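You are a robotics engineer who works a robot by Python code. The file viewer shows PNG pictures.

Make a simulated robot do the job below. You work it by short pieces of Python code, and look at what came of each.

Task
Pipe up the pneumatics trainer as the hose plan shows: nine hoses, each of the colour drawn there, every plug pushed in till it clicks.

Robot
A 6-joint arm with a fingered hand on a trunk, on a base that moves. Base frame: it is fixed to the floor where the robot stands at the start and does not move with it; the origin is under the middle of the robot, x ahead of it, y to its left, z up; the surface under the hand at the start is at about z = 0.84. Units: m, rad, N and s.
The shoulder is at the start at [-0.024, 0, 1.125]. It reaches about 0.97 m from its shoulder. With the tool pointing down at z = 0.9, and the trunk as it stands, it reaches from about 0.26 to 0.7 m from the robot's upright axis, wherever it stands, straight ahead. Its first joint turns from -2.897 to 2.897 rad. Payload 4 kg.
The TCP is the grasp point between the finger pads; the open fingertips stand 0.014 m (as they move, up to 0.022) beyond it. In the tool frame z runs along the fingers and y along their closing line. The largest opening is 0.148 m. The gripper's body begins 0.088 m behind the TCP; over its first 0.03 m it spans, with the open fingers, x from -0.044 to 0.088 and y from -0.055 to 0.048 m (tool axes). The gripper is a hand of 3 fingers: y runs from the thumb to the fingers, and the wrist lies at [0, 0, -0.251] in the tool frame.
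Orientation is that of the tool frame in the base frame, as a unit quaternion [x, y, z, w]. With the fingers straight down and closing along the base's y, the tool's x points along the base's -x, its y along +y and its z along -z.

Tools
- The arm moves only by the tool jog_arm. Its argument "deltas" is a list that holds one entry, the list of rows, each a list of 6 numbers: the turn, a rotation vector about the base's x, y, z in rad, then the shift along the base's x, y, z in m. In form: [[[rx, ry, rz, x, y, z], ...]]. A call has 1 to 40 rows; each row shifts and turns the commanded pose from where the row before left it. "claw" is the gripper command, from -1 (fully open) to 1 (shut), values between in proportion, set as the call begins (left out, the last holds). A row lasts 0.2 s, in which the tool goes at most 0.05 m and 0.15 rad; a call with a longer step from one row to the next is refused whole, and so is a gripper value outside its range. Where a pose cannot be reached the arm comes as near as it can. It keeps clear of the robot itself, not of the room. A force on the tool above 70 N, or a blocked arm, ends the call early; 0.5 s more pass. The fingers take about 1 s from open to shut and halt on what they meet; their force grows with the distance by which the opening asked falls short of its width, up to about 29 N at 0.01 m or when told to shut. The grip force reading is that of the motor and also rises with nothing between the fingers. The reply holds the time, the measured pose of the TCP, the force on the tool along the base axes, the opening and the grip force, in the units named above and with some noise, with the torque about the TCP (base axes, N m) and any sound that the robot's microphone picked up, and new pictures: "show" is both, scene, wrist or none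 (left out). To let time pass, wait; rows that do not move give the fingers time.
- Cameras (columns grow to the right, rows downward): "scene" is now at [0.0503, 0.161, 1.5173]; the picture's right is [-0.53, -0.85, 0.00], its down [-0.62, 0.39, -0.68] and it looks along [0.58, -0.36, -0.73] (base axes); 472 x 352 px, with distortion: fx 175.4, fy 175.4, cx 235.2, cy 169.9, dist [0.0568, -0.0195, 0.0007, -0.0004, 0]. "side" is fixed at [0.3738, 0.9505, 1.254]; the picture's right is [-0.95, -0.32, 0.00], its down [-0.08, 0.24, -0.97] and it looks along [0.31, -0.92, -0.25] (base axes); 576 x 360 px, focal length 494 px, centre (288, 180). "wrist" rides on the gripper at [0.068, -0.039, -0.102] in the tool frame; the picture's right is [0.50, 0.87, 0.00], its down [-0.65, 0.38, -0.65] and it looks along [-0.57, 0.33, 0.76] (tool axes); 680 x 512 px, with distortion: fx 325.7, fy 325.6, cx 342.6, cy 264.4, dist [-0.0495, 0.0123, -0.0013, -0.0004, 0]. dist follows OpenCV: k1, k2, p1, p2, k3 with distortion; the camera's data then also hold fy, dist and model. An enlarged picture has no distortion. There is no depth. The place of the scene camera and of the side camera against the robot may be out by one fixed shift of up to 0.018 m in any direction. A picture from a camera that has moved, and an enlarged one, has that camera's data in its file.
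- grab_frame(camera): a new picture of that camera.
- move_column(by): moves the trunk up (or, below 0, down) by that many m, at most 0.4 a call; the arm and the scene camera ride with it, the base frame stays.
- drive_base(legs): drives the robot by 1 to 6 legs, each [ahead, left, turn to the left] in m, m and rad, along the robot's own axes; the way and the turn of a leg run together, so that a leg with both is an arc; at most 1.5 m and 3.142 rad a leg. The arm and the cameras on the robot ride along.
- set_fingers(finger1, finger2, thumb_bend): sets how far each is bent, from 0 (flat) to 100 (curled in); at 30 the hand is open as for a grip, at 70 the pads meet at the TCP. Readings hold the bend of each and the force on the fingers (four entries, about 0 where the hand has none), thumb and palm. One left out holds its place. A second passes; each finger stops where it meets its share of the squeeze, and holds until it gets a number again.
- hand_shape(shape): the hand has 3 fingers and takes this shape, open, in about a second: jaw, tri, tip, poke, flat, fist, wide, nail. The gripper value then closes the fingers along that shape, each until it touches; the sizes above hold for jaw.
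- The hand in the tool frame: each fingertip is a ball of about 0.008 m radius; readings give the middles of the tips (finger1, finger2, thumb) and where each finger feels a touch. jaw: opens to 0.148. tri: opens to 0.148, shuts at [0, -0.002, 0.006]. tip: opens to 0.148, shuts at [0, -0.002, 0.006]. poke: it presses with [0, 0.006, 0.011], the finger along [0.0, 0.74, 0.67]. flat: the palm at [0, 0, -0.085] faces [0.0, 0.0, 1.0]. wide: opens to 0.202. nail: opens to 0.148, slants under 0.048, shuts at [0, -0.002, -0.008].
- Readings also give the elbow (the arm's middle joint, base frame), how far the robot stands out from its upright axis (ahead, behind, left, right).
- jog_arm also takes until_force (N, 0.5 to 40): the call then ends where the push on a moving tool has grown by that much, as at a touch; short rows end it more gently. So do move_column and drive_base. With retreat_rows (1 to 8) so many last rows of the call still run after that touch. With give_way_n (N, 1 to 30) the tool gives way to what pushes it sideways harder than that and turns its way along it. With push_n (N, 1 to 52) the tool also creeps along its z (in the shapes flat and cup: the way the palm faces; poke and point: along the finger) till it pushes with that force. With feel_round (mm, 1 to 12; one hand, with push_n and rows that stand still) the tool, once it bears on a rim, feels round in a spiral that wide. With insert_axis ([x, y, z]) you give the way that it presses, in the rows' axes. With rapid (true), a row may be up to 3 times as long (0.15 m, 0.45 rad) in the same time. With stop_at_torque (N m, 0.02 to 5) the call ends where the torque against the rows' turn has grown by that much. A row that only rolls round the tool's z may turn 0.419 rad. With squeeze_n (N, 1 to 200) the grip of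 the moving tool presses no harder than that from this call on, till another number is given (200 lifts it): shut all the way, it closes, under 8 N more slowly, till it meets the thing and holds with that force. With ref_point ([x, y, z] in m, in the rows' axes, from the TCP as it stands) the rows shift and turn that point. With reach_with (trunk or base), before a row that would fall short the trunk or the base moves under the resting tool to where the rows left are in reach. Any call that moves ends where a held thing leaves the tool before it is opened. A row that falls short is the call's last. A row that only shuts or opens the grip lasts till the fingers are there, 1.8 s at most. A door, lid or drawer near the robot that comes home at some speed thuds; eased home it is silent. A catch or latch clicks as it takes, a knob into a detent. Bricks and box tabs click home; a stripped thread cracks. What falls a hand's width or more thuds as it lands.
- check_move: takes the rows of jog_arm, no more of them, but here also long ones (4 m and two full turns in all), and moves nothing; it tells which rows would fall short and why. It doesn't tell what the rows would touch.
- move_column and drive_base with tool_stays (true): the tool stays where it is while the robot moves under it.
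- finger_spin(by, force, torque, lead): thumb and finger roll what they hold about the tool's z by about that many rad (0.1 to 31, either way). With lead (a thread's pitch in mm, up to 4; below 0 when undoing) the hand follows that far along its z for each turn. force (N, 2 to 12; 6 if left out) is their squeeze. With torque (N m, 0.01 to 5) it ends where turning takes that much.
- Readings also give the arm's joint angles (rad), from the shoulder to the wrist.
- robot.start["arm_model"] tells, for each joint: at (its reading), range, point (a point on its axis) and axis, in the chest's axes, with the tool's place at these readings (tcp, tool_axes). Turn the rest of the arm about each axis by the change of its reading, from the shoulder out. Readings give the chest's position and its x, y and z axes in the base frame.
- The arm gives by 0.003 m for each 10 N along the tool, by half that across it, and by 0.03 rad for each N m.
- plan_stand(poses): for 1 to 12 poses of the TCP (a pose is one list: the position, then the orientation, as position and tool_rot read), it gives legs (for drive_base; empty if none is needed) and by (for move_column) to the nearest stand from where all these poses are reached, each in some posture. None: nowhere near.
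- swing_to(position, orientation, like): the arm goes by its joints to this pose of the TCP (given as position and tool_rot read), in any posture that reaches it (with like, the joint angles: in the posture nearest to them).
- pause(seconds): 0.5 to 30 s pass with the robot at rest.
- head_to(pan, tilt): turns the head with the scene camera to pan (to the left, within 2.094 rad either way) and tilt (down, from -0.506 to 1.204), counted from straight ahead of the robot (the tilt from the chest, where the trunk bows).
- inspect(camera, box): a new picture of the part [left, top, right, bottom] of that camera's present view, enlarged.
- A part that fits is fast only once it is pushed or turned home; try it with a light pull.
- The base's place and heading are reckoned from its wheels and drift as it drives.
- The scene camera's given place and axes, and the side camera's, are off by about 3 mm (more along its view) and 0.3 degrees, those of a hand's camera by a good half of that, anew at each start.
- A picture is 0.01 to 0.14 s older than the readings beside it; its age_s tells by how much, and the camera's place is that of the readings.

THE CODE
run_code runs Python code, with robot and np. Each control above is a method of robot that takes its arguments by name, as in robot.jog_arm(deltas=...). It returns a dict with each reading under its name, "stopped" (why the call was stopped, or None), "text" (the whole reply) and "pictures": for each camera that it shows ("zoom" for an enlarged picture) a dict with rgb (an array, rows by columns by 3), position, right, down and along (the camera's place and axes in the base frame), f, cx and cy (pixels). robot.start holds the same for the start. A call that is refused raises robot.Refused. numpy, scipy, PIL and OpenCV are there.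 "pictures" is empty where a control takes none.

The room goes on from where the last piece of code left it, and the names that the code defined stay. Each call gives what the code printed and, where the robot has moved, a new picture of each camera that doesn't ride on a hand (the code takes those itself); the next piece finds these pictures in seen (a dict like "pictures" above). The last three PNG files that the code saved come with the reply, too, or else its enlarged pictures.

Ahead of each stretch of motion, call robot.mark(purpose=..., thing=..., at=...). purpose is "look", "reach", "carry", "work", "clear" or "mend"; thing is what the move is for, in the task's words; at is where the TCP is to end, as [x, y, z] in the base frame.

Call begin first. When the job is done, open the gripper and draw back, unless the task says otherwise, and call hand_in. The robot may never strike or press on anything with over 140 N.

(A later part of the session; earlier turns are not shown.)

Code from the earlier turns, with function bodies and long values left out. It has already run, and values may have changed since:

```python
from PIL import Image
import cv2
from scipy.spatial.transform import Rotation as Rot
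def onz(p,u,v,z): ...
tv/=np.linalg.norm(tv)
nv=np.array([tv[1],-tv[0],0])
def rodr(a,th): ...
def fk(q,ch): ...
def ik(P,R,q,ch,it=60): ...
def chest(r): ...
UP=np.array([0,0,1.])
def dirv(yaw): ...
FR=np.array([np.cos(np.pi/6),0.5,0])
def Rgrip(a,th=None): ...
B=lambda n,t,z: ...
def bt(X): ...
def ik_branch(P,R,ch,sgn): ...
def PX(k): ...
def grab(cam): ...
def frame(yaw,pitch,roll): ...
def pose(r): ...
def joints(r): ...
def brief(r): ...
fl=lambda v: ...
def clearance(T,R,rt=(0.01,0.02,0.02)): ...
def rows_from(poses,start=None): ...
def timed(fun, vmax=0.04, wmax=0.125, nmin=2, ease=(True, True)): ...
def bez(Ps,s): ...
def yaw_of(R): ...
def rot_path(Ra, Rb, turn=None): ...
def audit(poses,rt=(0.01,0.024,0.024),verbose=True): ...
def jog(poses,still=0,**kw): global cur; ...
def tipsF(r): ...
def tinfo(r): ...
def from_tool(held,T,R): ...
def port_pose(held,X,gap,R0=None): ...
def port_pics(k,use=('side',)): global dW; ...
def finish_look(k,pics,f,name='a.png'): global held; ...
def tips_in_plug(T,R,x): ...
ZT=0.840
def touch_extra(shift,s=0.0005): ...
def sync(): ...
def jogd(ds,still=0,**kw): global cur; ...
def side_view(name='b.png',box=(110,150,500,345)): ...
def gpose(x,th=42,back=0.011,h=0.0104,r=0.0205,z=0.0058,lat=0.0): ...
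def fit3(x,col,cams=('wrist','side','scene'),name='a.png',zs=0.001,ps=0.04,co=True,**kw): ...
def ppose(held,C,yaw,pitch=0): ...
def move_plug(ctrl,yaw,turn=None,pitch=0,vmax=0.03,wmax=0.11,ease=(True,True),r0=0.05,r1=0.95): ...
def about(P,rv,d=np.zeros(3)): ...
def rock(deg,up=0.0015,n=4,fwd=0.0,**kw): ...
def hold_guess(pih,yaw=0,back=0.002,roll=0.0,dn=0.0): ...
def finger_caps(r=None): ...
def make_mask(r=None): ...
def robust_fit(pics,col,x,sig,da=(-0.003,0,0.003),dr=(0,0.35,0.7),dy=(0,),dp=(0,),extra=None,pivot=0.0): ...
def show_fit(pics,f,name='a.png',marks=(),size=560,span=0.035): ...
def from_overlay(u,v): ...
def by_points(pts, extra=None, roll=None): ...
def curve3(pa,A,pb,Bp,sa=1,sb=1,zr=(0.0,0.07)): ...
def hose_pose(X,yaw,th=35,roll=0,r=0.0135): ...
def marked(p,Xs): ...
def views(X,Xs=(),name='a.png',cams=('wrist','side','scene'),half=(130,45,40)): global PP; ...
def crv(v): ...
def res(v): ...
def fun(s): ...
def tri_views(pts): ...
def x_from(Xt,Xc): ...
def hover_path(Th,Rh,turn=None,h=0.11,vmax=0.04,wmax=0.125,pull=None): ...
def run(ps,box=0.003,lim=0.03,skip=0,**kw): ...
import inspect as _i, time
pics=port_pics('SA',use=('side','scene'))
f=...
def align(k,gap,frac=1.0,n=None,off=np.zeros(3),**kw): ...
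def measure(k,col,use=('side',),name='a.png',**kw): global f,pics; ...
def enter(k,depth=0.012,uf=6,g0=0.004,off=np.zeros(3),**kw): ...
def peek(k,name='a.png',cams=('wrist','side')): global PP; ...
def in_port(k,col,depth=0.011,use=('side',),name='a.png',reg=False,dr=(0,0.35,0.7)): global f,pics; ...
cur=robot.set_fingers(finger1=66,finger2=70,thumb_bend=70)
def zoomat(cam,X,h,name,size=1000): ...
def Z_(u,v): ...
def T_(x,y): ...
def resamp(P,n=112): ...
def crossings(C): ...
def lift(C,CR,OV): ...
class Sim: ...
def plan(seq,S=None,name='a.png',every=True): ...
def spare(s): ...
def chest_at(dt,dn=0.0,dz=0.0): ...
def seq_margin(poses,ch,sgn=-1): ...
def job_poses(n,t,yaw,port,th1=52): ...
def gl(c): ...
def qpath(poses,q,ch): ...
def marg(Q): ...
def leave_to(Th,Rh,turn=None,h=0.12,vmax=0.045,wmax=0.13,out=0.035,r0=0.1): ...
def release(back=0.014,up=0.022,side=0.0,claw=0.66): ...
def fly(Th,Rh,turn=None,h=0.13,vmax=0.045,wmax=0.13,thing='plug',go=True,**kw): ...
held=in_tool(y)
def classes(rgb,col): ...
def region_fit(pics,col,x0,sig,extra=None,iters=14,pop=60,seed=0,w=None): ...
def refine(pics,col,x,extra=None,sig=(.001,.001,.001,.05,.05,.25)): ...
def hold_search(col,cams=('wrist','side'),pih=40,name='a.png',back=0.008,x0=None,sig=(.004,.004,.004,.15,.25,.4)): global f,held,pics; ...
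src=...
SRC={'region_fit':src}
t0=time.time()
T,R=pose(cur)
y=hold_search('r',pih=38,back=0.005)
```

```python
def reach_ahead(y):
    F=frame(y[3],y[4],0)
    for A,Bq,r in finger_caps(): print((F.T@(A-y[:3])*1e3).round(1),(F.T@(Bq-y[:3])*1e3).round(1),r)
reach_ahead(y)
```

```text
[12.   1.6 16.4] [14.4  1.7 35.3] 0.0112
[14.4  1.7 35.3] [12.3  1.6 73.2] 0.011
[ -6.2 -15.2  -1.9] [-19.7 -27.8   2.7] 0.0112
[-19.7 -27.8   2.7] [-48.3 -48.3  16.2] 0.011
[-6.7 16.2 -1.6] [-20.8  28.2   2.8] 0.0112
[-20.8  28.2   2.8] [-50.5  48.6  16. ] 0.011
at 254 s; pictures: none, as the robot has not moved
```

```python
def carry(k,turn,via,gap=0.017,pitch=0,thing='',vmax=0.025,wmax=0.11,go=True,r0=0.05,r1=0.9,**kw):
    Cb=PX(k)-nv*(gap+0.030)
    ps=move_plug([B(*v) for v in via]+[Cb-0.022*nv+0.004*UP,Cb],0,turn=turn,pitch=pitch,vmax=vmax,wmax=wmax,r0=r0,r1=r1)
    if not go: audit(ps); return ps
    robot.mark(purpose='carry',thing=thing,at=fl(ps[-1][0])); ok=run(ps,**kw); tinfo(cur); print(tipsF(cur).round(1).tolist()); return ok
def measure(k,col,use=('side',),name='a.png',sig=(.003,.003,.003,.12,.12,.3),ts=0.002):
    global f,pics
    sync(); pics=port_pics(k,use=use); T,R=pose(cur); x0=from_tool(held,T,R); x0[:3]+=dW; ex=touch_extra(dW,ts)
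    x1,s_=region_fit(pics,col,x0,np.array(sig),extra=ex); print('region',bt(x1[:3]),np.degrees(x1[3:]).round(1),round(s_))
    f=robust_fit(pics,col,x1,(.0015,.0015,.0015,.08,.08,.3),da=(0,),dr=(0,),extra=ex); finish_look(k,pics,f,name)
if carry('P',-131.6,[(0.61,0.315,0.915),(0.69,0.305,0.915)],thing='red hose plug to VALVES P'): measure('P','r')
```

```text
audit {'n': 24.0, 'err': 0.0, 'lim': 0.444, 'j5': 0.364, 'dq': 0.288, 'box': 0.024, 'table': 0.029} q_end [-0.09  0.64  1.9   0.91 -0.37  0.48]
t 259.5 stopped None TCP [0.7559 0.3035 0.8924] F [ 0.4 -1.4 -0.5] q [-0.09  0.64  1.9   0.9  -0.37  0.49]
  bend [70.0, 66.0, 67.0] ff [11.6, 8.8, 0.0, 0.0, 7.9, 0.0] gf 11.1 tips [[0.0106, 0.0054, 0.0025], [-0.0131, 0.0072, 0.0053], [0.0003, -0.0135, 0.0049]]
  >> touch: [[0.005, 0.0058, 0.0076], [-0.0093, 0.0045, 0.0029], [-0.0003, -0.0065, 0.0046]]
  >> joints allow a turn about the tool's z of: [2.443, -3.491]
  miss mm [-0.5  0.6  0.2] mrad [2.6 4.  1.4]
  touch f1 [ 7.2 -2.5  7.6] h 51.1
  touch f2 [-5.8 -8.5  2.9] h 45.7
  touch th [-3.5  5.5  4.6] h 46.1
[[11.9, 0.6, 2.5], [-7.7, -12.8, 5.3], [-6.5, 11.8, 4.9]]
  wrist reg [ 0.9 -0.3 -0.3] [('P', np.float64(11.11), 72)]
   side reg [ 0.   0.  -0.1] 2
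region [0.754  0.2997 0.8906] [  3.7 -11.3  15.7] 108
plug [0.7538 0.2992 0.8869] [  5.3 -15.4   2.1] [50, 17] 0.35
  TIP vs port mm [-23.8   0.1  -6. ]
held c [-4.8 -3.   1.8] pitch-in-hand 32.1 yaw 3.7
   f1 touch in plug [11.3 -0.1  7.2] tip [ 9.7  3.2 13.8]
   f2 touch in plug [ 0.  -5.5 -1.3] tip [ 0.8 -9.9 -4.2]
   th touch in plug [ 3.6  8.3 -0.5] tip [ 2.7 14.7 -3.2]
at 261 s; pictures: scene, side, a.png
```

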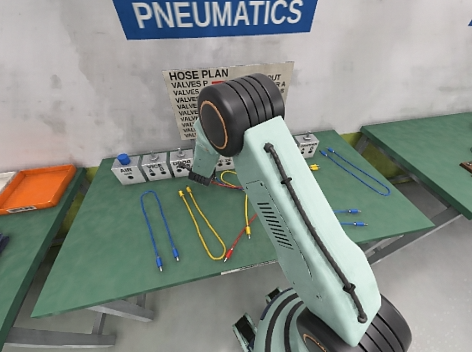

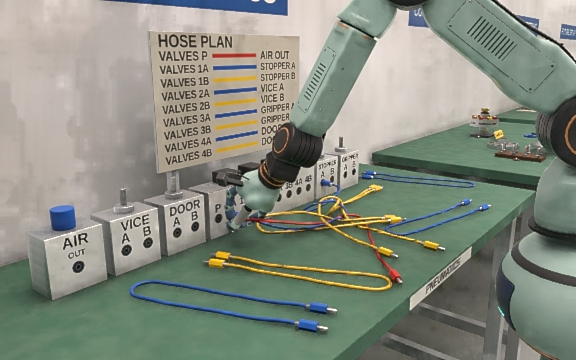

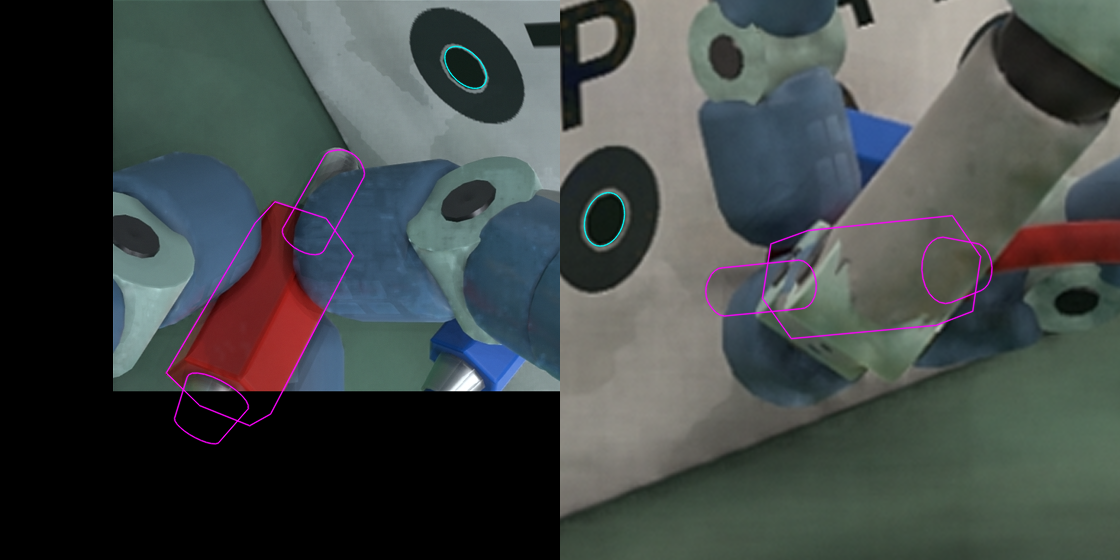

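```python
src=_i.getsource(port_pics).replace("T+R@[0,0,-0.008]","T+R@(-0.012*FR+[0,0,-0.022])"); SRC['port_pics']=src; exec(src)
measure('P','r',sig=(.002,.002,.002,.08,.1,.3),ts=0.001)
q=pics[1]; im=q['rgb']; Image.fromarray(cv2.resize(np.clip((im.astype(float)-60)*2,0,255).astype(np.uint8),None,fx=2.2,fy=2.2,interpolation=cv2.INTER_CUBIC)).save('b.png')
```

```text
wrist reg [ 0.9 -0.3 -0.3] [('P', np.float64(11.11), 72)]
   side reg [ 0.   0.  -0.1] 2
region [0.7542 0.299  0.8892] [  9.2 -20.4   8.2] 128
plug [0.7539 0.2994 0.8884] [ 11.7 -22.1   2.2] [85, 17] 0.39
  TIP vs port mm [-25.2   3.2  -7.8]
held c [-3.8 -2.9  0.9] pitch-in-hand 25.0 yaw 9.4
   f1 touch in plug [10.6 -1.7  7.1] tip [ 8.5  1.6 13.6]
   f2 touch in plug [ 0.  -5.7 -2.9] tip [  0.7 -10.   -5.8]
   th touch in plug [ 4.8  7.7 -1. ] tip [ 4.8 14.2 -3.6]
at 265 s; pictures: a.png, b.png
```

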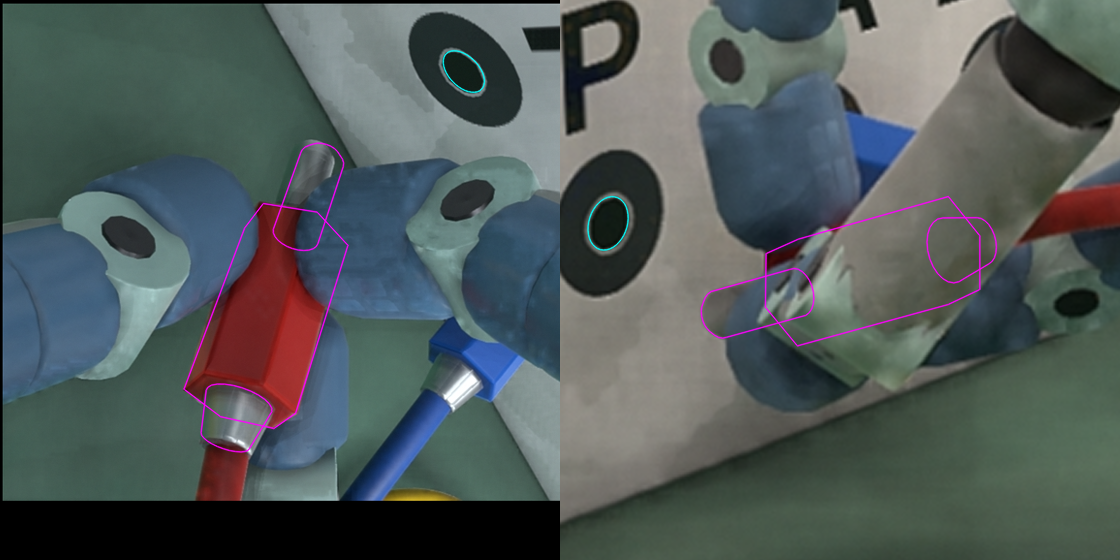

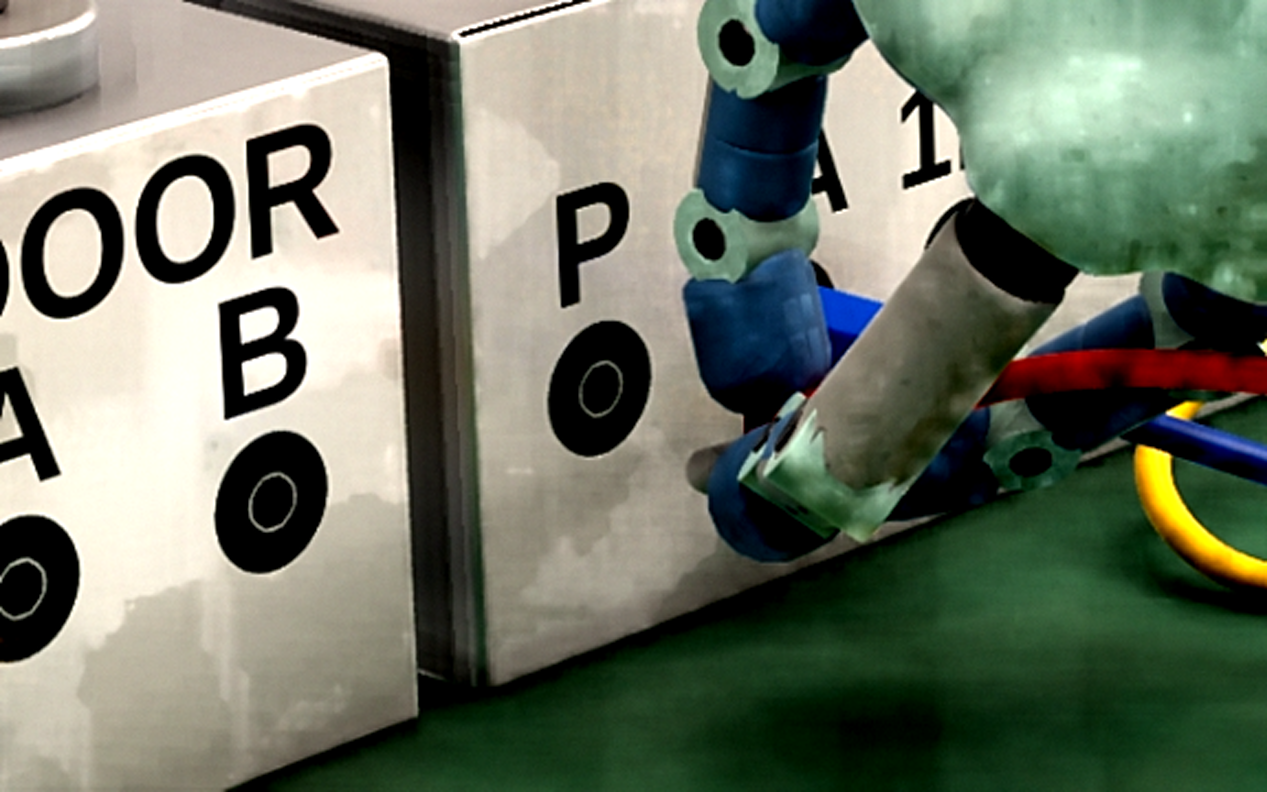

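```python
jog([],still=2,squeeze_n=7); tinfo(cur); print(tipsF(cur).round(1).tolist())
measure('P','r',sig=(.003,.003,.003,.15,.15,.3),ts=0.0015)
```

```text
t 268.5 stopped None TCP [0.7559 0.3035 0.8924] F [ 0.2 -1.1  0.1] q [-0.09  0.64  1.9   0.9  -0.37  0.49]
  bend [69.0, 67.0, 67.0] ff [4.0, 4.8, 0.0, 0.0, 4.5, 0.1] gf 5.4 tips [[0.0108, 0.0059, 0.0028], [-0.0114, 0.0079, 0.0062], [0.0002, -0.0118, 0.0048]]
  >> mean force: [0.24, -0.52, -0.33]
  >> touch: [[0.0067, 0.0039, 0.0051], [-0.0073, 0.0048, 0.0029], [-0.0006, -0.0069, 0.0053]]
  >> joints allow a turn about the tool's z of: [2.443, -3.491]
  touch f1 [ 7.8 -0.   5.1] h 53.9
  touch f2 [-3.9 -7.8  2.9] h 47.6
  touch th [-4.   5.7  5.3] h 45.8
[[12.3, 0.3, 2.8], [-5.9, -12.5, 6.2], [-5.7, 10.3, 4.8]]
  wrist reg [ 0.9 -0.3 -0.3] [('P', np.float64(11.11), 72)]
   side reg [-0.   0.  -0.1] 2
region [0.7553 0.3001 0.8919] [ 13.2 -26.7   5.1] 127
plug [0.7556 0.3002 0.8897] [ 18.9 -27.3   9.6] [88, 31] 0.34
  TIP vs port mm [-25.6   7.1  -9. ]
held c [-1.6 -2.   1.2] pitch-in-hand 18.9 yaw 15.3
   f1 touch in plug [7.  0.2 7.6] tip [ 6.4  0.8 12.6]
   f2 touch in plug [-0.7 -5.9 -2.7] tip [  0.5 -11.2  -5.5]
   th touch in plug [ 5.1  6.5 -3.7] tip [ 5.3 11.2 -5.3]
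at 270 s; pictures: scene, side, a.png
```

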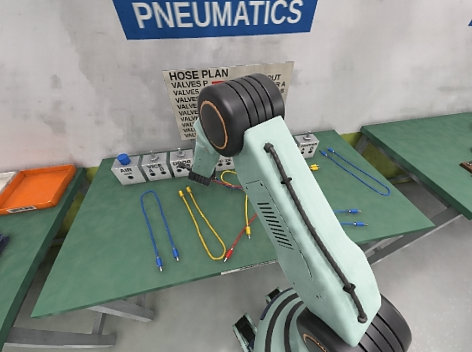

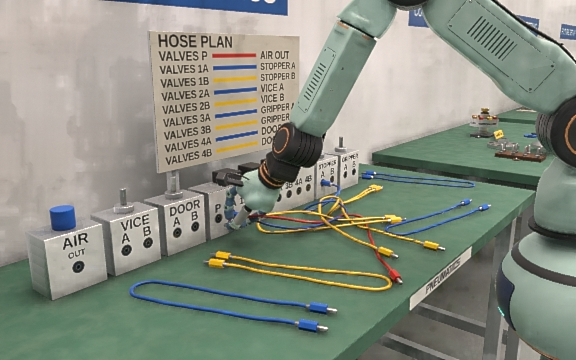

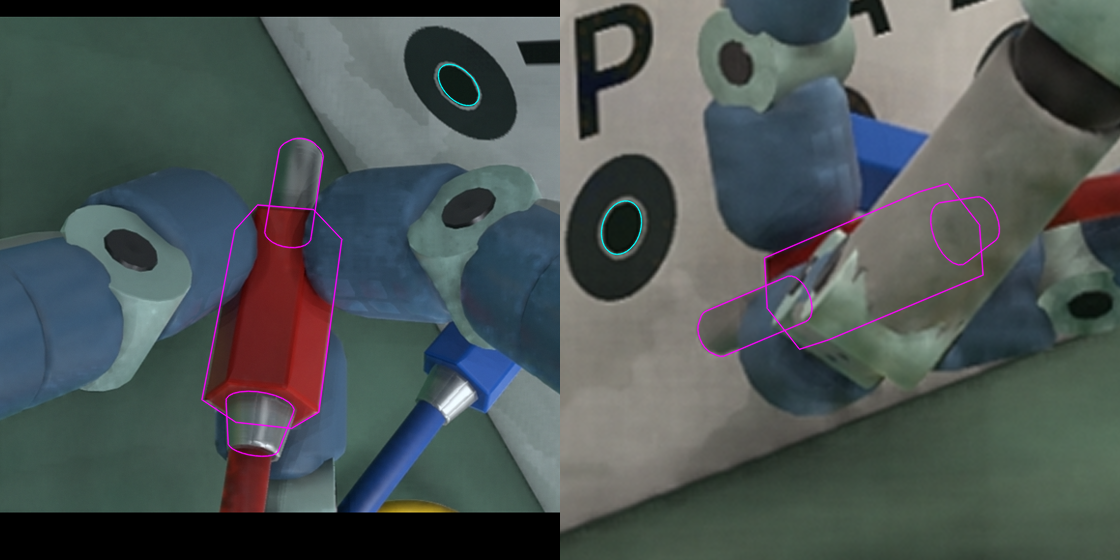

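```python
robot.mark(purpose='carry',thing='red hose plug to VALVES P',at=fl(port_pose(held,PX('P')-dW,0.014,pose(cur)[1])[0]))
align('P',0.014); tinfo(cur); print(tipsF(cur).round(1).tolist())
measure('P','r',sig=(.003,.003,.003,.12,.12,.3),ts=0.0015)
```

```text
audit {'n': 9.0, 'err': 0.0, 'lim': 0.62, 'j5': 0.417, 'dq': 0.101, 'box': 0.025, 'table': 0.019} q_end [-0.25  0.87  1.87  0.96 -1.08  0.86]
t 272.5 stopped None TCP [0.7611 0.3062 0.8866] F [-0.  -1.1 -0.2] q [-0.25  0.87  1.86  0.96 -1.08  0.85]
  bend [68.0, 66.0, 67.0] ff [4.8, 5.2, 0.0, 0.1, 5.1, 0.1] gf 7.1 tips [[0.0117, 0.0072, 0.0038], [-0.0114, 0.0079, 0.0062], [0.0004, -0.0115, 0.0061]]
  >> touch: [[0.0056, 0.0046, 0.0065], [-0.0084, 0.0055, 0.004], [0.0006, -0.0062, 0.0063]]
  >> joints allow a turn about the tool's z of: [2.094, -3.84]
  miss mm [-0.4  2.1 -0.7] mrad [-3.   1.  -4.4]
  touch f1 [ 7.1 -1.2  6.5] h 52.6
  touch f2 [-4.5 -9.   4. ] h 42.0
  touch th [-2.6  5.7  6.3] h 43.9
[[13.7, -0.4, 3.8], [-5.9, -12.5, 6.2], [-5.4, 10.2, 6.1]]
  wrist reg [ 1.  -1.  -1.6] [('DB', np.float64(11.14), 72), ('P', np.float64(11.11), 72)]
   side reg [-0.   0.  -0.1] 2
region [0.7638 0.3012 0.8844] [ -2.1   2.5 -25. ] 458
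plug [0.7643 0.3006 0.8838] [ -0.7   0.7 -25.9] [85, 52] 0.48
  TIP vs port mm [-12.1  -1.6  -0.8]
held c [-1.5 -3.4  3.3] pitch-in-hand 19.8 yaw 14.9
   f1 touch in plug [ 6.3 -2.9  6.5] tip [ 6.2 -5.7 13.1]
   f2 touch in plug [-1.8 -3.1 -5.2] tip [-1.1 -5.4 -8.9]
   th touch in plug [4.7 8.1 2.3] tip [ 4.8 13.4  2.3]
at 274 s; pictures: scene, side, a.png
```

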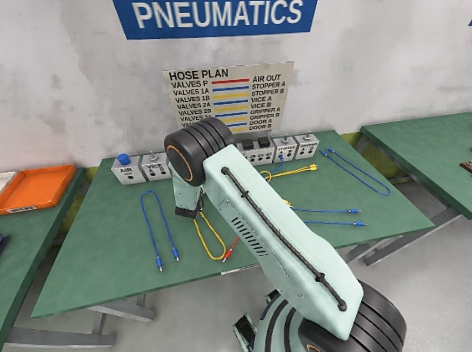

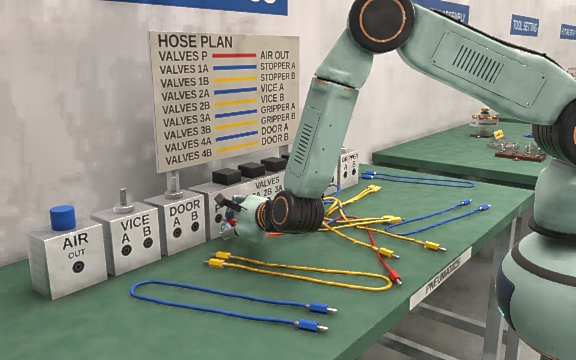

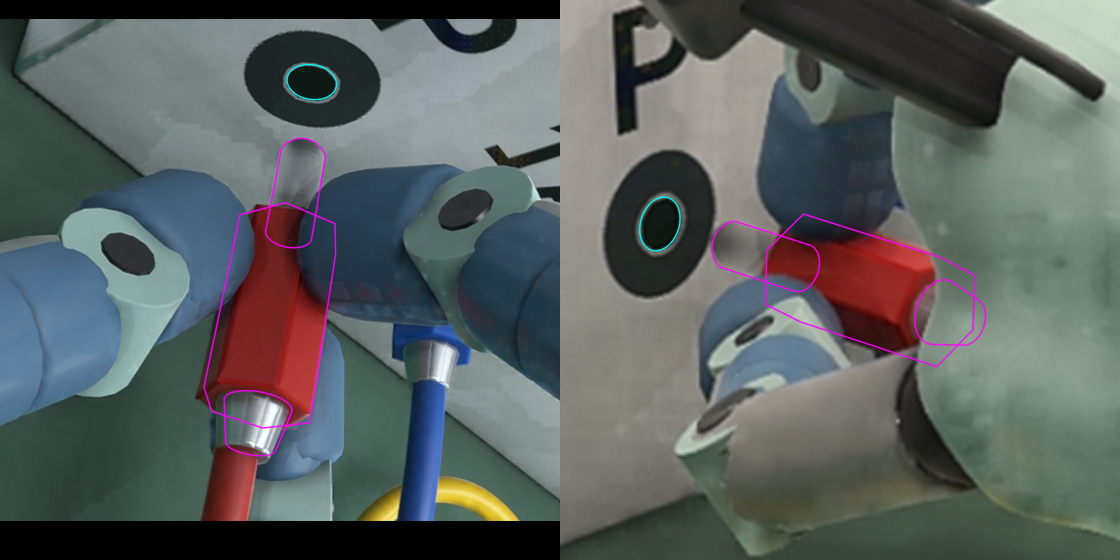

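```python
x1=f['x'].copy(); x1[5]=0.12
f=robust_fit(pics,'r',x1,(.0015,.0015,.0015,.08,.08,.15),da=(0,),dr=(0,0.15,-0.15),extra=touch_extra(dW,0.002)); finish_look('P',pics,f)
def ahead(y):
    F=frame(y[3],y[4],0); print('room for the stem mm',[round(30-max((F.T@(A-y[:3]))[0]+r,(F.T@(Bq-y[:3]))[0]+r)*1e3,1) for A,Bq,r in finger_caps()])
ahead(from_tool(held,*pose(cur)))
```

```text
plug [0.7631 0.3023 0.8845] [-2.   0.9  9. ] [90, 47] 0.42
  TIP vs port mm [-13.3  -0.5   0. ]
held c [-1.5 -2.   1.5] pitch-in-hand 20.2 yaw 13.6
   f1 touch in plug [ 7.6 -0.4  6.5] tip [ 7.6  1.2 13.5]
   f2 touch in plug [-0.4 -7.4 -3. ] tip [  0.3 -11.4  -4.6]
   th touch in plug [ 5.8  6.2 -3.3] tip [ 5.7 10.6 -6.3]
room for the stem mm [np.float64(10.6), np.float64(17.0), np.float64(20.4), np.float64(37.7), np.float64(13.6), np.float64(25.4)]
at 274 s; pictures: a.png
```

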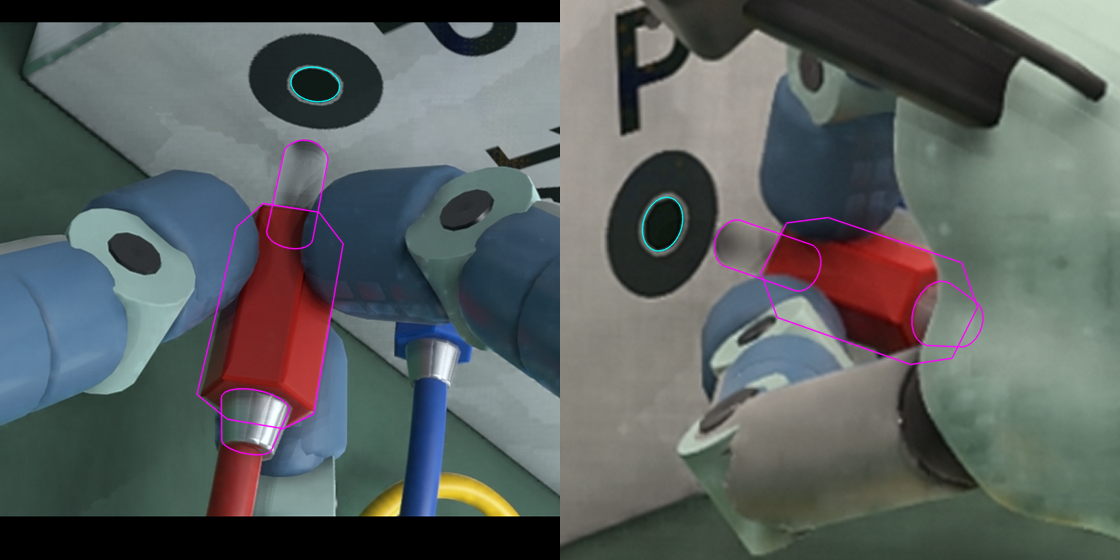

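```python
enter('P',depth=0.011,uf=6)
y=in_port('P','r',depth=0.010,dr=(0,0.2))
```

```text
audit {'n': 11.0, 'err': 0.0, 'lim': 0.694, 'j5': 1.015, 'dq': 0.023, 'box': 0.001, 'table': 0.02} q_end [-0.22  0.87  1.82  0.92 -1.01  0.82]
t 276.9 stopped None TCP [0.7851 0.304  0.8869] F [-4.6 -1.  -0.9] q [-0.21  0.88  1.82  0.91 -1.02  0.83]
  bend [69.0, 67.0, 68.0] ff [6.0, 7.3, 0.1, 0.0, 6.9, 0.0] gf 7.1 tips [[0.0117, 0.0072, 0.0038], [-0.0114, 0.0079, 0.0062], [0.0004, -0.0115, 0.0061]]
  >> touch: [[0.0059, 0.004, 0.0064], [-0.0076, 0.0055, 0.0037], [0.0001, -0.0063, 0.0058]]
  >> joints allow a turn about the tool's z of: [2.094, -3.84]
  miss mm [-0.9 -0.9 -1.7] mrad [ 0.4 -6.5  0.2]
  touch f1 [ 7.1 -0.5  6.4] h 52.8
  touch f2 [-3.8 -8.6  3.7] h 43.1
  touch th [-3.1  5.5  5.8] h 43.9
tip depth by held [10.4  0.3 -0. ] [[13.7, -0.4, 3.8], [-5.9, -12.5, 6.2], [-5.4, 10.2, 6.1]]
plug [0.7852 0.3026 0.885 ] [-1.9 -0.7 16.5] [82, 43] 0.48
stem depth mm 8.8
at 277 s; pictures: scene, side, a.png
```

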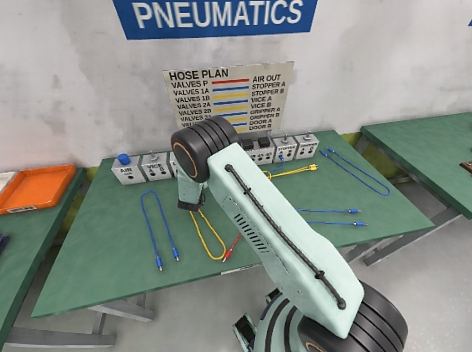

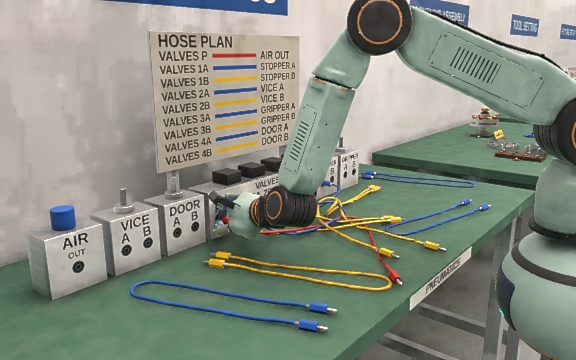

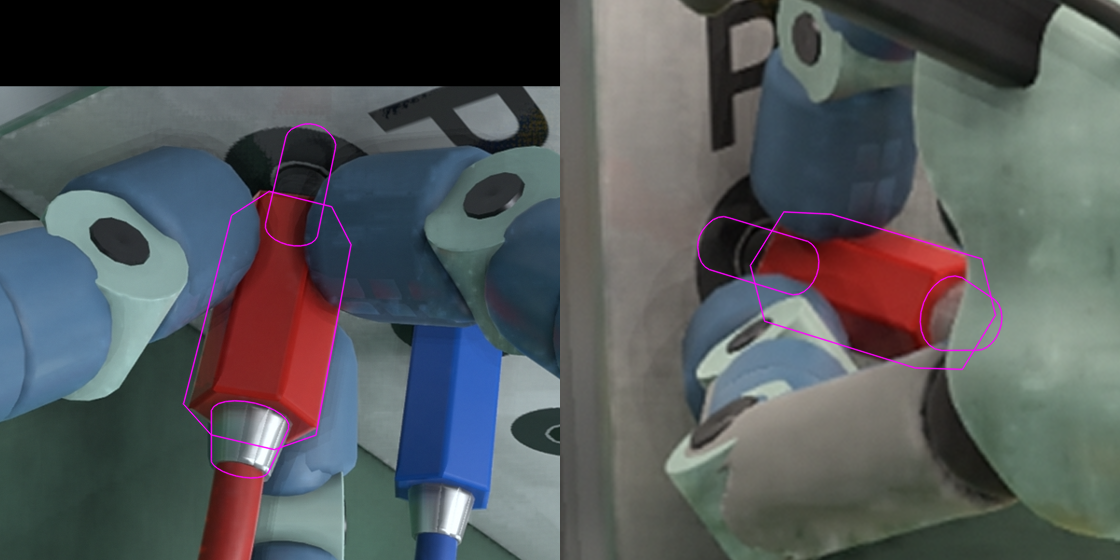

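```python
def behind(k,depth=0.0095,th=60,yaw=0,claw=0.72,f1=65,roll=0,dz=-0.0015):
    global cur
    Ta,Ra=pose(cur); Rb=rodr(nv,np.radians(roll))@Rgrip(dirv(np.radians(yaw)),np.radians(th)); C=PX(k)-dW-(0.030-depth)*nv
    Tb=C-0.0255*nv+dz*UP-Rb@(-0.0048*FR+[0,0,0.006]); rp=rot_path(Ra,Rb)
    def fun(s): return Ta+(Tb-Ta)*s,rp(np.clip((s-0.15)/0.85,0,1))
    ps=[(Ta-0.001*nv,Ra)]+timed(fun,vmax=0.009,wmax=0.08,ease=(True,False))
    robot.mark(purpose='work',thing='fingers behind the plug, to push it home',at=fl(Tb))
    if not run(ps,box=-0.01,claw=claw,squeeze_n=8): return
    cur=robot.set_fingers(finger1=f1,finger2=70,thumb_bend=70); brief(cur); tinfo(cur); sync()
def chk(k,col,depth=0.010,**kw):
    y=in_port(k,col,depth=depth,**kw); z=y.copy(); z[:3]-=dW; z[5]=0; print(tips_in_plug(*pose(cur),z).round(1).tolist()); return y
behind('P'); y=chk('P','r')
```

```text
audit {'n': 6.0, 'err': 0.0, 'lim': 0.559, 'j5': 0.824, 'dq': 0.075, 'box': 0.002, 'table': 0.021} q_end [-0.14  0.73  2.01  0.62 -0.82  0.85]
t 279.3 stopped None TCP [0.7566 0.3018 0.8906] F [-0.   0.1  0.3] q [-0.13  0.74  2.    0.6  -0.83  0.86]
  bend [64.0, 64.0, 64.0] ff [0.0, 0.1, 0.1, 0.0, 0.1, 0.0] gf 0.0 tips [[0.0158, 0.0088, 0.0057], [-0.0156, 0.0089, 0.0064], [-0.0002, -0.019, 0.0064]]
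  >> joints allow a turn about the tool's z of: [2.094, -3.84]
  miss mm [-0.  -1.  -1.6] mrad [ 1.4 -3.6  4.7]
t 280.8 stopped None TCP [0.7566 0.3015 0.8905] F [-1.3 -0.9  0.3] q [-0.13  0.74  2.    0.6  -0.83  0.86]
  bend [65.0, 66.0, 70.0] ff [0.1, 0.0, 0.0, 0.0, 0.0, 0.1] gf 0.0 tips [[0.0151, 0.01, 0.0063], [-0.0129, 0.0068, 0.0081], [-0.0002, -0.0089, 0.0058]]
  >> mean force: [-0.94, -0.28, -0.28]
plug [0.7839 0.3006 0.8842] [  4.3   2.8 -17.8] [56, 91] 0.47
stem depth mm 7.4
[[-11.8, -0.4, 18.1], [-24.0, -10.7, -5.3], [-22.9, 9.3, -1.3]]
at 281 s; pictures: scene, side, a.png
```

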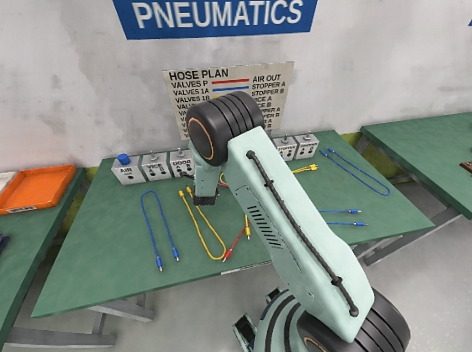

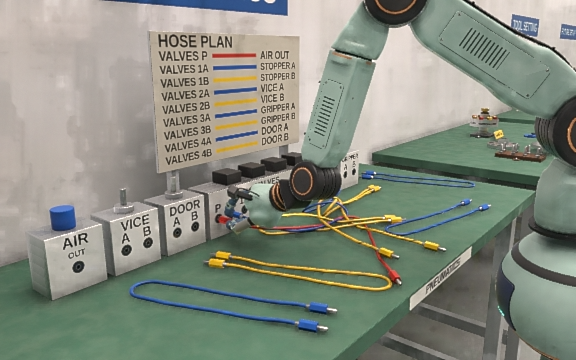

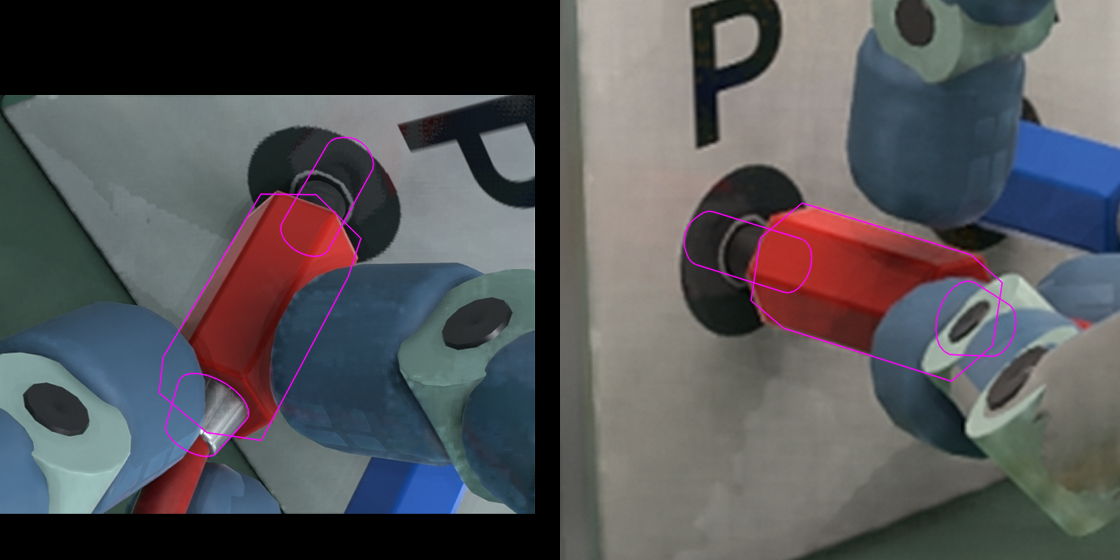

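```python
def home(k,col,n=8,dt=0,dz=1.5,uf=22):
    robot.mark(purpose='work',thing='push the plug home in '+k,at=fl(pose(cur)[0]+0.002*n*nv))
    jogd([(1,dt*0.6,dz*0.6),(2,dt*0.4,dz*0.4)]+[(2,0,0)]*n,until_force=uf,squeeze_n=14); print(tipsF(cur).round(1).tolist())
    return chk(k,col,depth=0.015)
y=home('P','r',n=7)
```

```text
t 282.9 stopped None TCP [0.7689 0.3025 0.8929] F [-13.9   1.5  -0.1] q [-0.12  0.74  1.96  0.61 -0.79  0.83]
  bend [65.0, 67.0, 70.0] ff [0.1, 2.2, 0.1, 0.0, 6.1, 0.0] gf 3.8 tips [[0.0151, 0.01, 0.0063], [-0.0117, 0.0057, 0.0068], [0.0002, -0.0079, 0.0062]]
  >> touch: [-, [-0.0064, 0.0071, 0.0109], [0.002, -0.0063, 0.0114]]
  >> joints allow a turn about the tool's z of: [2.094, -3.84]
  >> heard: snap
  touch f2 [-2.  -9.3 10.9] h 45.7
  touch th [-1.4  6.5 11.4] h 45.9
  moved [11.2  1.   2. ]
[[18.1, -1.1, 6.3], [-7.3, -10.8, 6.8], [-3.8, 6.9, 6.2]]
plug [0.7908 0.3012 0.885 ] [1.4 0.6 8.4] [44, 60] 0.45
stem depth mm 14.4
[[-7.4, -0.6, 19.1], [-20.0, -10.0, -3.0], [-18.3, 7.7, 0.3]]
at 283 s; pictures: scene, side, a.png
```

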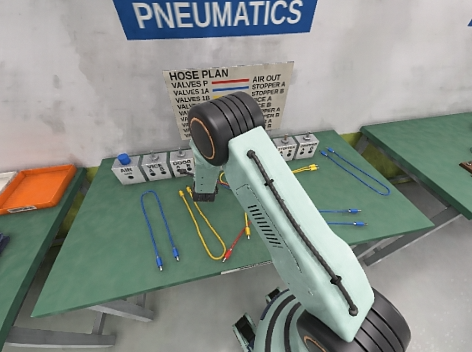

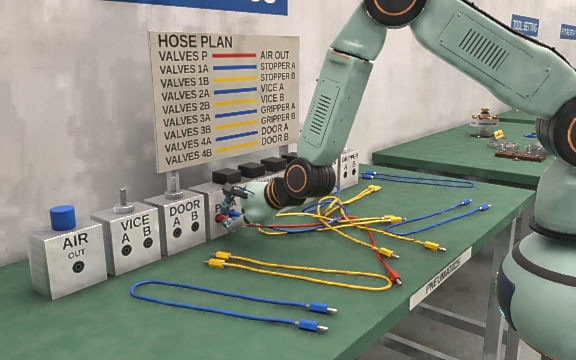

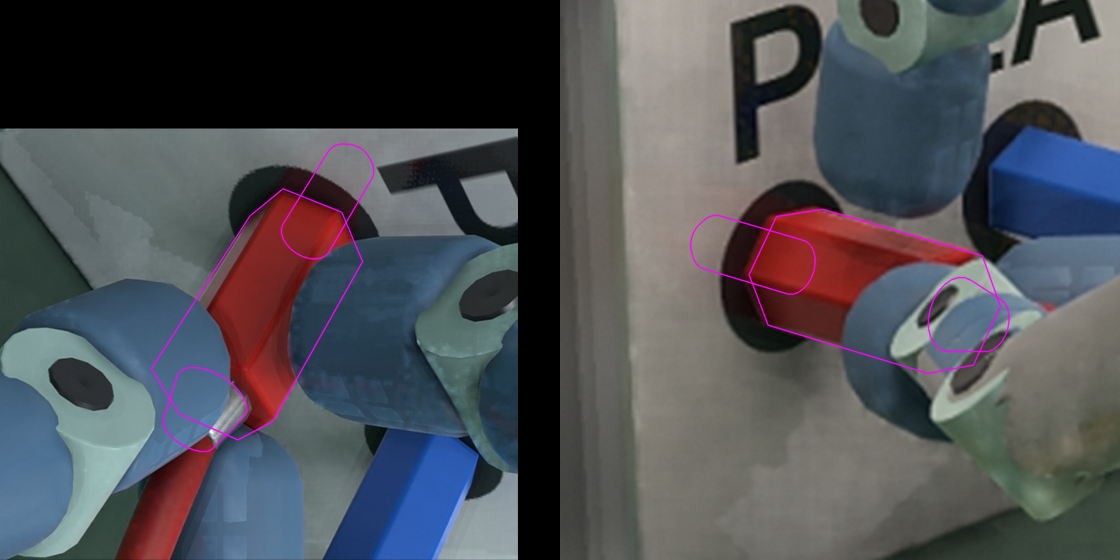

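```python
side_view('b.png')
```

```text
at 283 s; pictures: b.png
```

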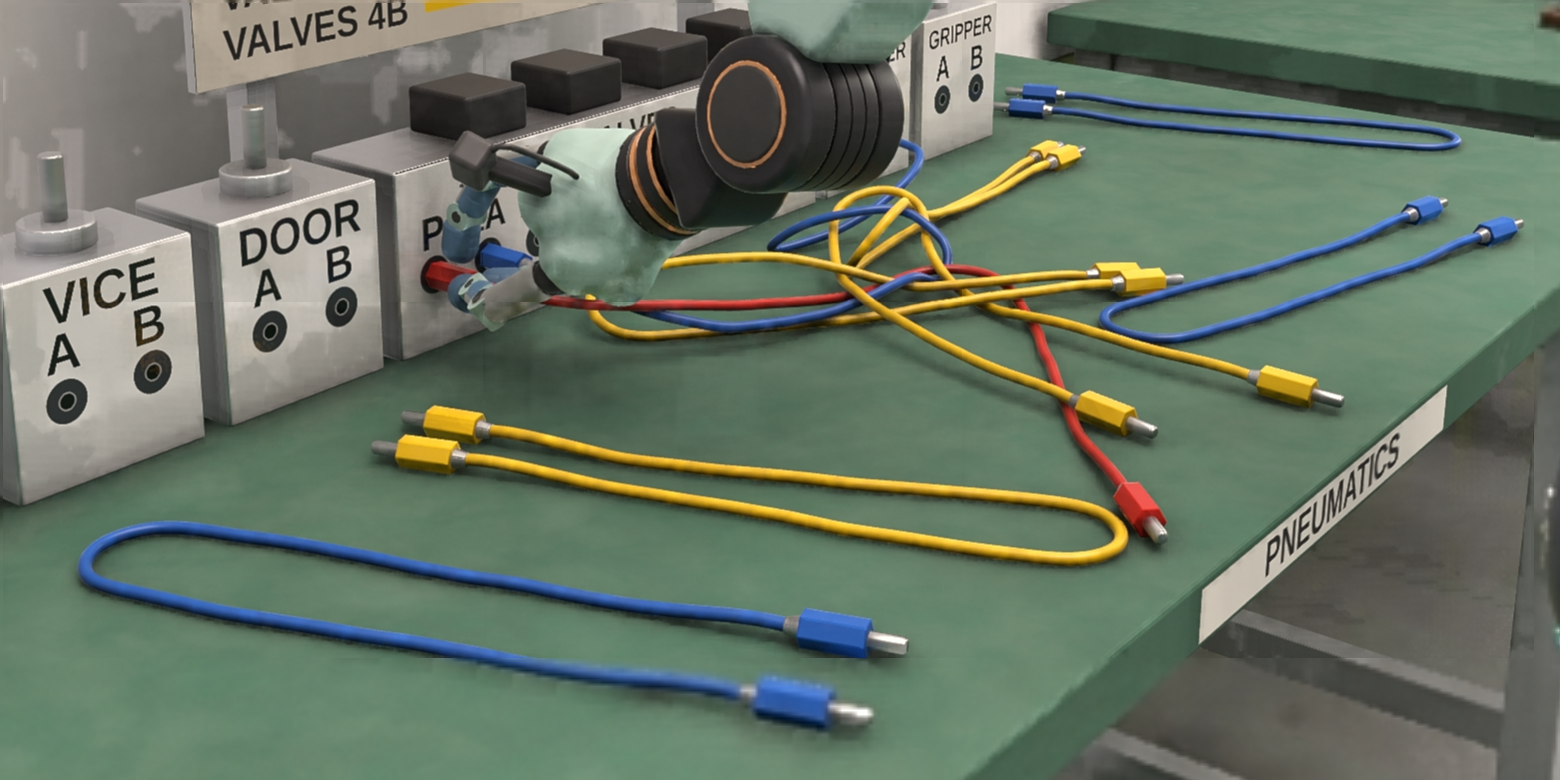

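```python
x=np.r_[onz(grab('side'),110+1104/4,150+412/4,ZT+0.008),np.radians(172),-0.05,0]; print(bt(x[:3]))
xp=fit3(x,'y',cams=('side','scene'),zs=0.002,ps=0.1,dr=(0,0.5))
pa=zoomat('side',xp[:3],22,'b.png',1100)
```

```text
[0.4595 0.162  0.848 ]
plug [0.4581 0.1627 0.8479] [172.1  -2.5  -1.2] [154, 106] 0.23
at 283 s; pictures: a.png, b.png
```

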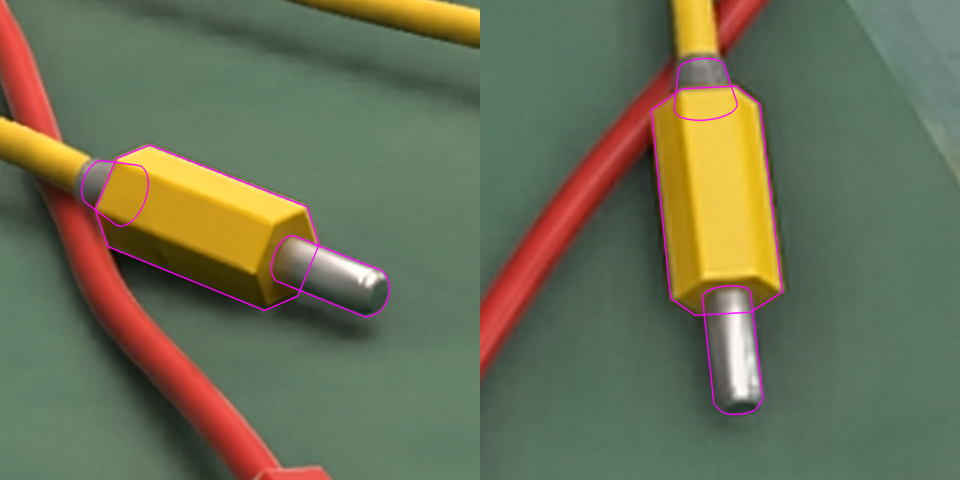

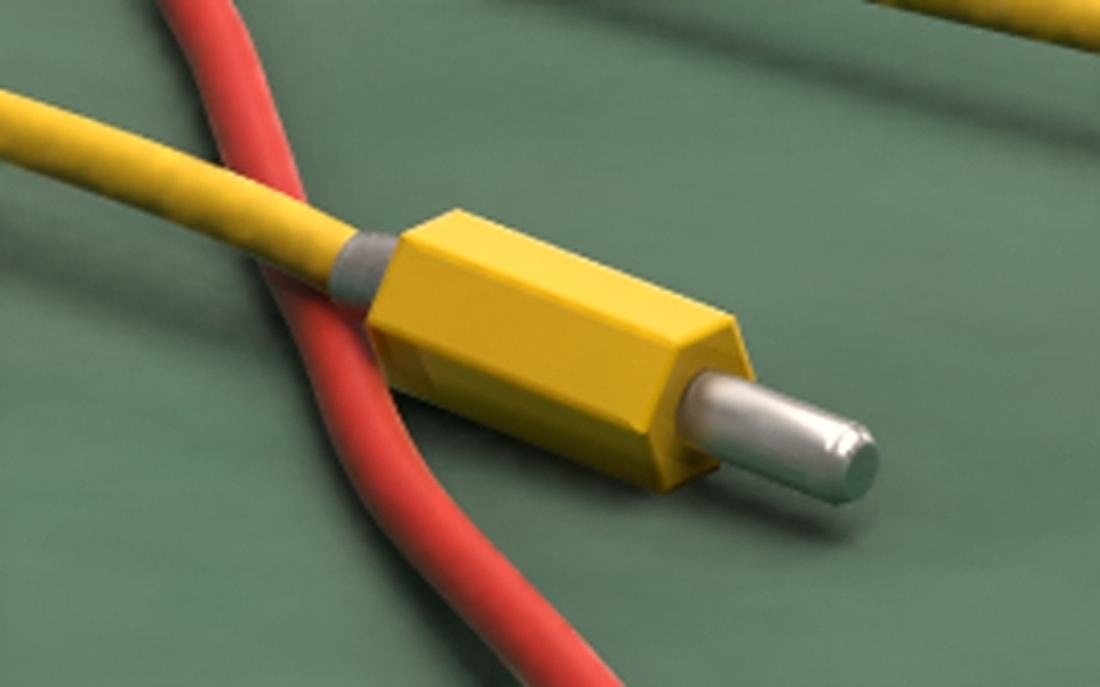

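```python
def wfun(qa,qb,posf,ref=np.zeros(3),w=(0.05,0.92),bump=None):
    # wrist joints blended, first three solved so that the tool point ref follows posf(s)
    ch=chest(cur); Ta,Ra=pose(cur); ss=np.linspace(0,1,101); q=qa.copy(); out=[]
    for s in ss:
        u=np.clip((s-w[0])/(w[1]-w[0]),0,1); u=0.6*u+0.4*u*u*(3-2*u); q[3:]=qa[3:]+(qb[3:]-qa[3:])*u+(0 if bump is None else np.array(bump)*np.sin(np.pi*u)); P=posf(s)
        for _ in range(30):
            p,R,ax,pt=fk(q,ch); p=p+R@ref; e=P-p
            if np.linalg.norm(e)<1e-6: break
            dq=np.linalg.solve(np.cross(ax[:3],p-pt[:3]).T,e); q[:3]+=dq*min(1,0.3/np.abs(dq).max())
        out.append((P-R@ref,R,q.copy()))
    from scipy.spatial.transform import Slerp
    sl=Slerp(ss,Rot.from_matrix([o[1] for o in out])); TT=np.array([o[0] for o in out]); Q=np.array([o[2] for o in out])
    return (lambda s:(np.array([np.interp(s,ss,TT[:,i]) for i in range(3)]),sl(np.clip(s,0,1)).as_matrix())),Q
def wfly(Th,Rh,sg,h=0.13,vmax=0.045,wmax=0.13,bump=None,j6=0):
    Ta,Ra=pose(cur); ch=chest(cur); qa=ik(Ta,Ra,joints(cur),ch)[0]; qb=ik_branch(Th,Rh,ch,sg); qb[5]+=j6
    c1=Ta+0.15*(Th-Ta)-0.015*nv; c1[2]=max(Ta[2],ZT+h); c3=Th.copy(); c3[2]=max(ZT+h,Th[2]+0.02)
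    fun,Q=wfun(qa,qb,lambda s:bez([Ta,c1,c3,Th],s),bump=bump); ps=timed(fun,vmax=vmax,wmax=wmax); ps[-1]=(Th,Rh)
    print('q',qa.round(2),'->',qb.round(2),'margin',np.round(marg(Q),2),'rows',len(ps),'clear',np.round(np.min([clearance(*p,(0.02,0.022,0.022)) for p in ps[2:]],0),3)); return ps
a=dirv(xp[3]); T1,R1=gpose(xp,th=21,back=-0.021,h=0.0107); Th=T1+0.03*UP
ps=wfly(Th,R1,+1)
print(robot.check_move(deltas=[rows_from(ps)])['text'])
for p in ps[::3]: print(bt(p[0]).round(3),round(np.degrees(np.arccos(-p[1][2,2]))),round(np.degrees(yaw_of(p[1]))))
```

```text
q [-0.12  0.74  1.96  0.61 -0.79  0.83] -> [ 0.19  0.38  2.28  0.2   0.72 -1.97] margin [0.16 3.  ] rows 27 clear [0.055 0.029]
every row is in reach
fingertips at the last pose, as now bent (base frame): [[0.452, 0.01, 0.889], [0.476, 0.009, 0.88], [0.466, -0.006, 0.882]]
[0.754 0.298 0.906] 59 1
[0.71  0.281 0.929] 51 17
[0.666 0.264 0.942] 43 32
[0.622 0.247 0.948] 35 48
[0.58  0.229 0.95 ] 27 67
[0.54  0.213 0.949] 19 90
[0.501 0.197 0.943] 10 119
[0.467 0.182 0.932] 6 147
[0.439 0.17  0.913] 16 168
at 283 s; pictures: scene, side
```

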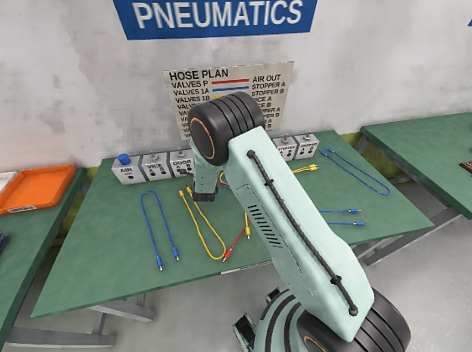

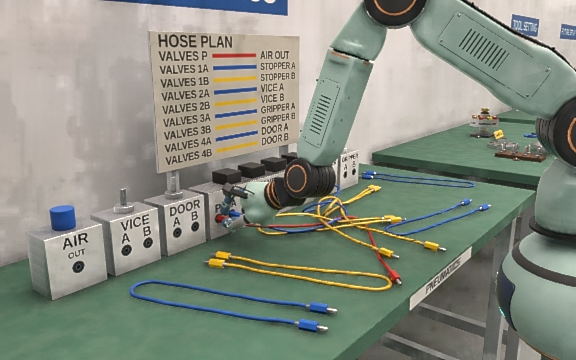

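```python
def go(ps,purpose,thing,**kw):
    c=robot.check_move(deltas=[rows_from(ps)])
    if 'every row is in reach' not in c['text']: print('NOT RUN',c['text'][:600]); return False
    robot.mark(purpose=purpose,thing=thing,at=fl(ps[-1][0])); jog(ps,**kw); sync(); return True
release()
ps=wfly(Th,R1,+1); go(ps,'reach','yellow hose plug')
y=fit3(xp.copy(),'y',cams=('wrist','side'),co=False,zs=0.0005,ps=0.03,dr=(0,))
pa=zoomat('side',PX('P')-0.02*nv-0.02*tv,25,'b.png',900)
```

```text
t 283.9 stopped None TCP [0.7592 0.3017 0.9144] F [-0.5 -0.7 -0.1] q [-0.13  0.68  2.02  0.63 -0.79  0.82]
  bend [63.0, 63.0, 63.0] ff [0.1, 0.1, 0.0, 0.0, 0.0, 0.0] gf 0.3 tips [[0.0177, 0.011, 0.006], [-0.0195, 0.0112, 0.0054], [0.0003, -0.0207, 0.006]]
  >> joints allow a turn about the tool's z of: [2.094, -3.84]
  moved [-9.3 -0.5 21.7]
q [-0.14  0.68  2.02  0.63 -0.79  0.82] -> [ 0.19  0.38  2.28  0.21  0.71 -1.97] margin [0.14 3.  ] rows 27 clear [0.064 0.029]
t 289.8 stopped None TCP [0.4293 0.1653 0.8894] F [ 0.3 -0.3 -0.1] q [ 0.19  0.37  2.29  0.21  0.71 -1.98]
  bend [63.0, 63.0, 63.0] ff [0.1, 0.0, 0.0, 0.0, 0.1, 0.1] gf 0.2 tips [[0.0177, 0.011, 0.006], [-0.0185, 0.0097, 0.0063], [0.0003, -0.0207, 0.006]]
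  >> joints allow a turn about the tool's z of: [4.887, -1.047]
  miss mm [-0.6 -1.3 -0.4] mrad [ 2.9 -2.9 -0.4]
plug [0.4584 0.1626 0.848 ] [173.   -2.8   0.3] [41, 149] 0.29
at 290 s; pictures: scene, side, a.png, b.png
```

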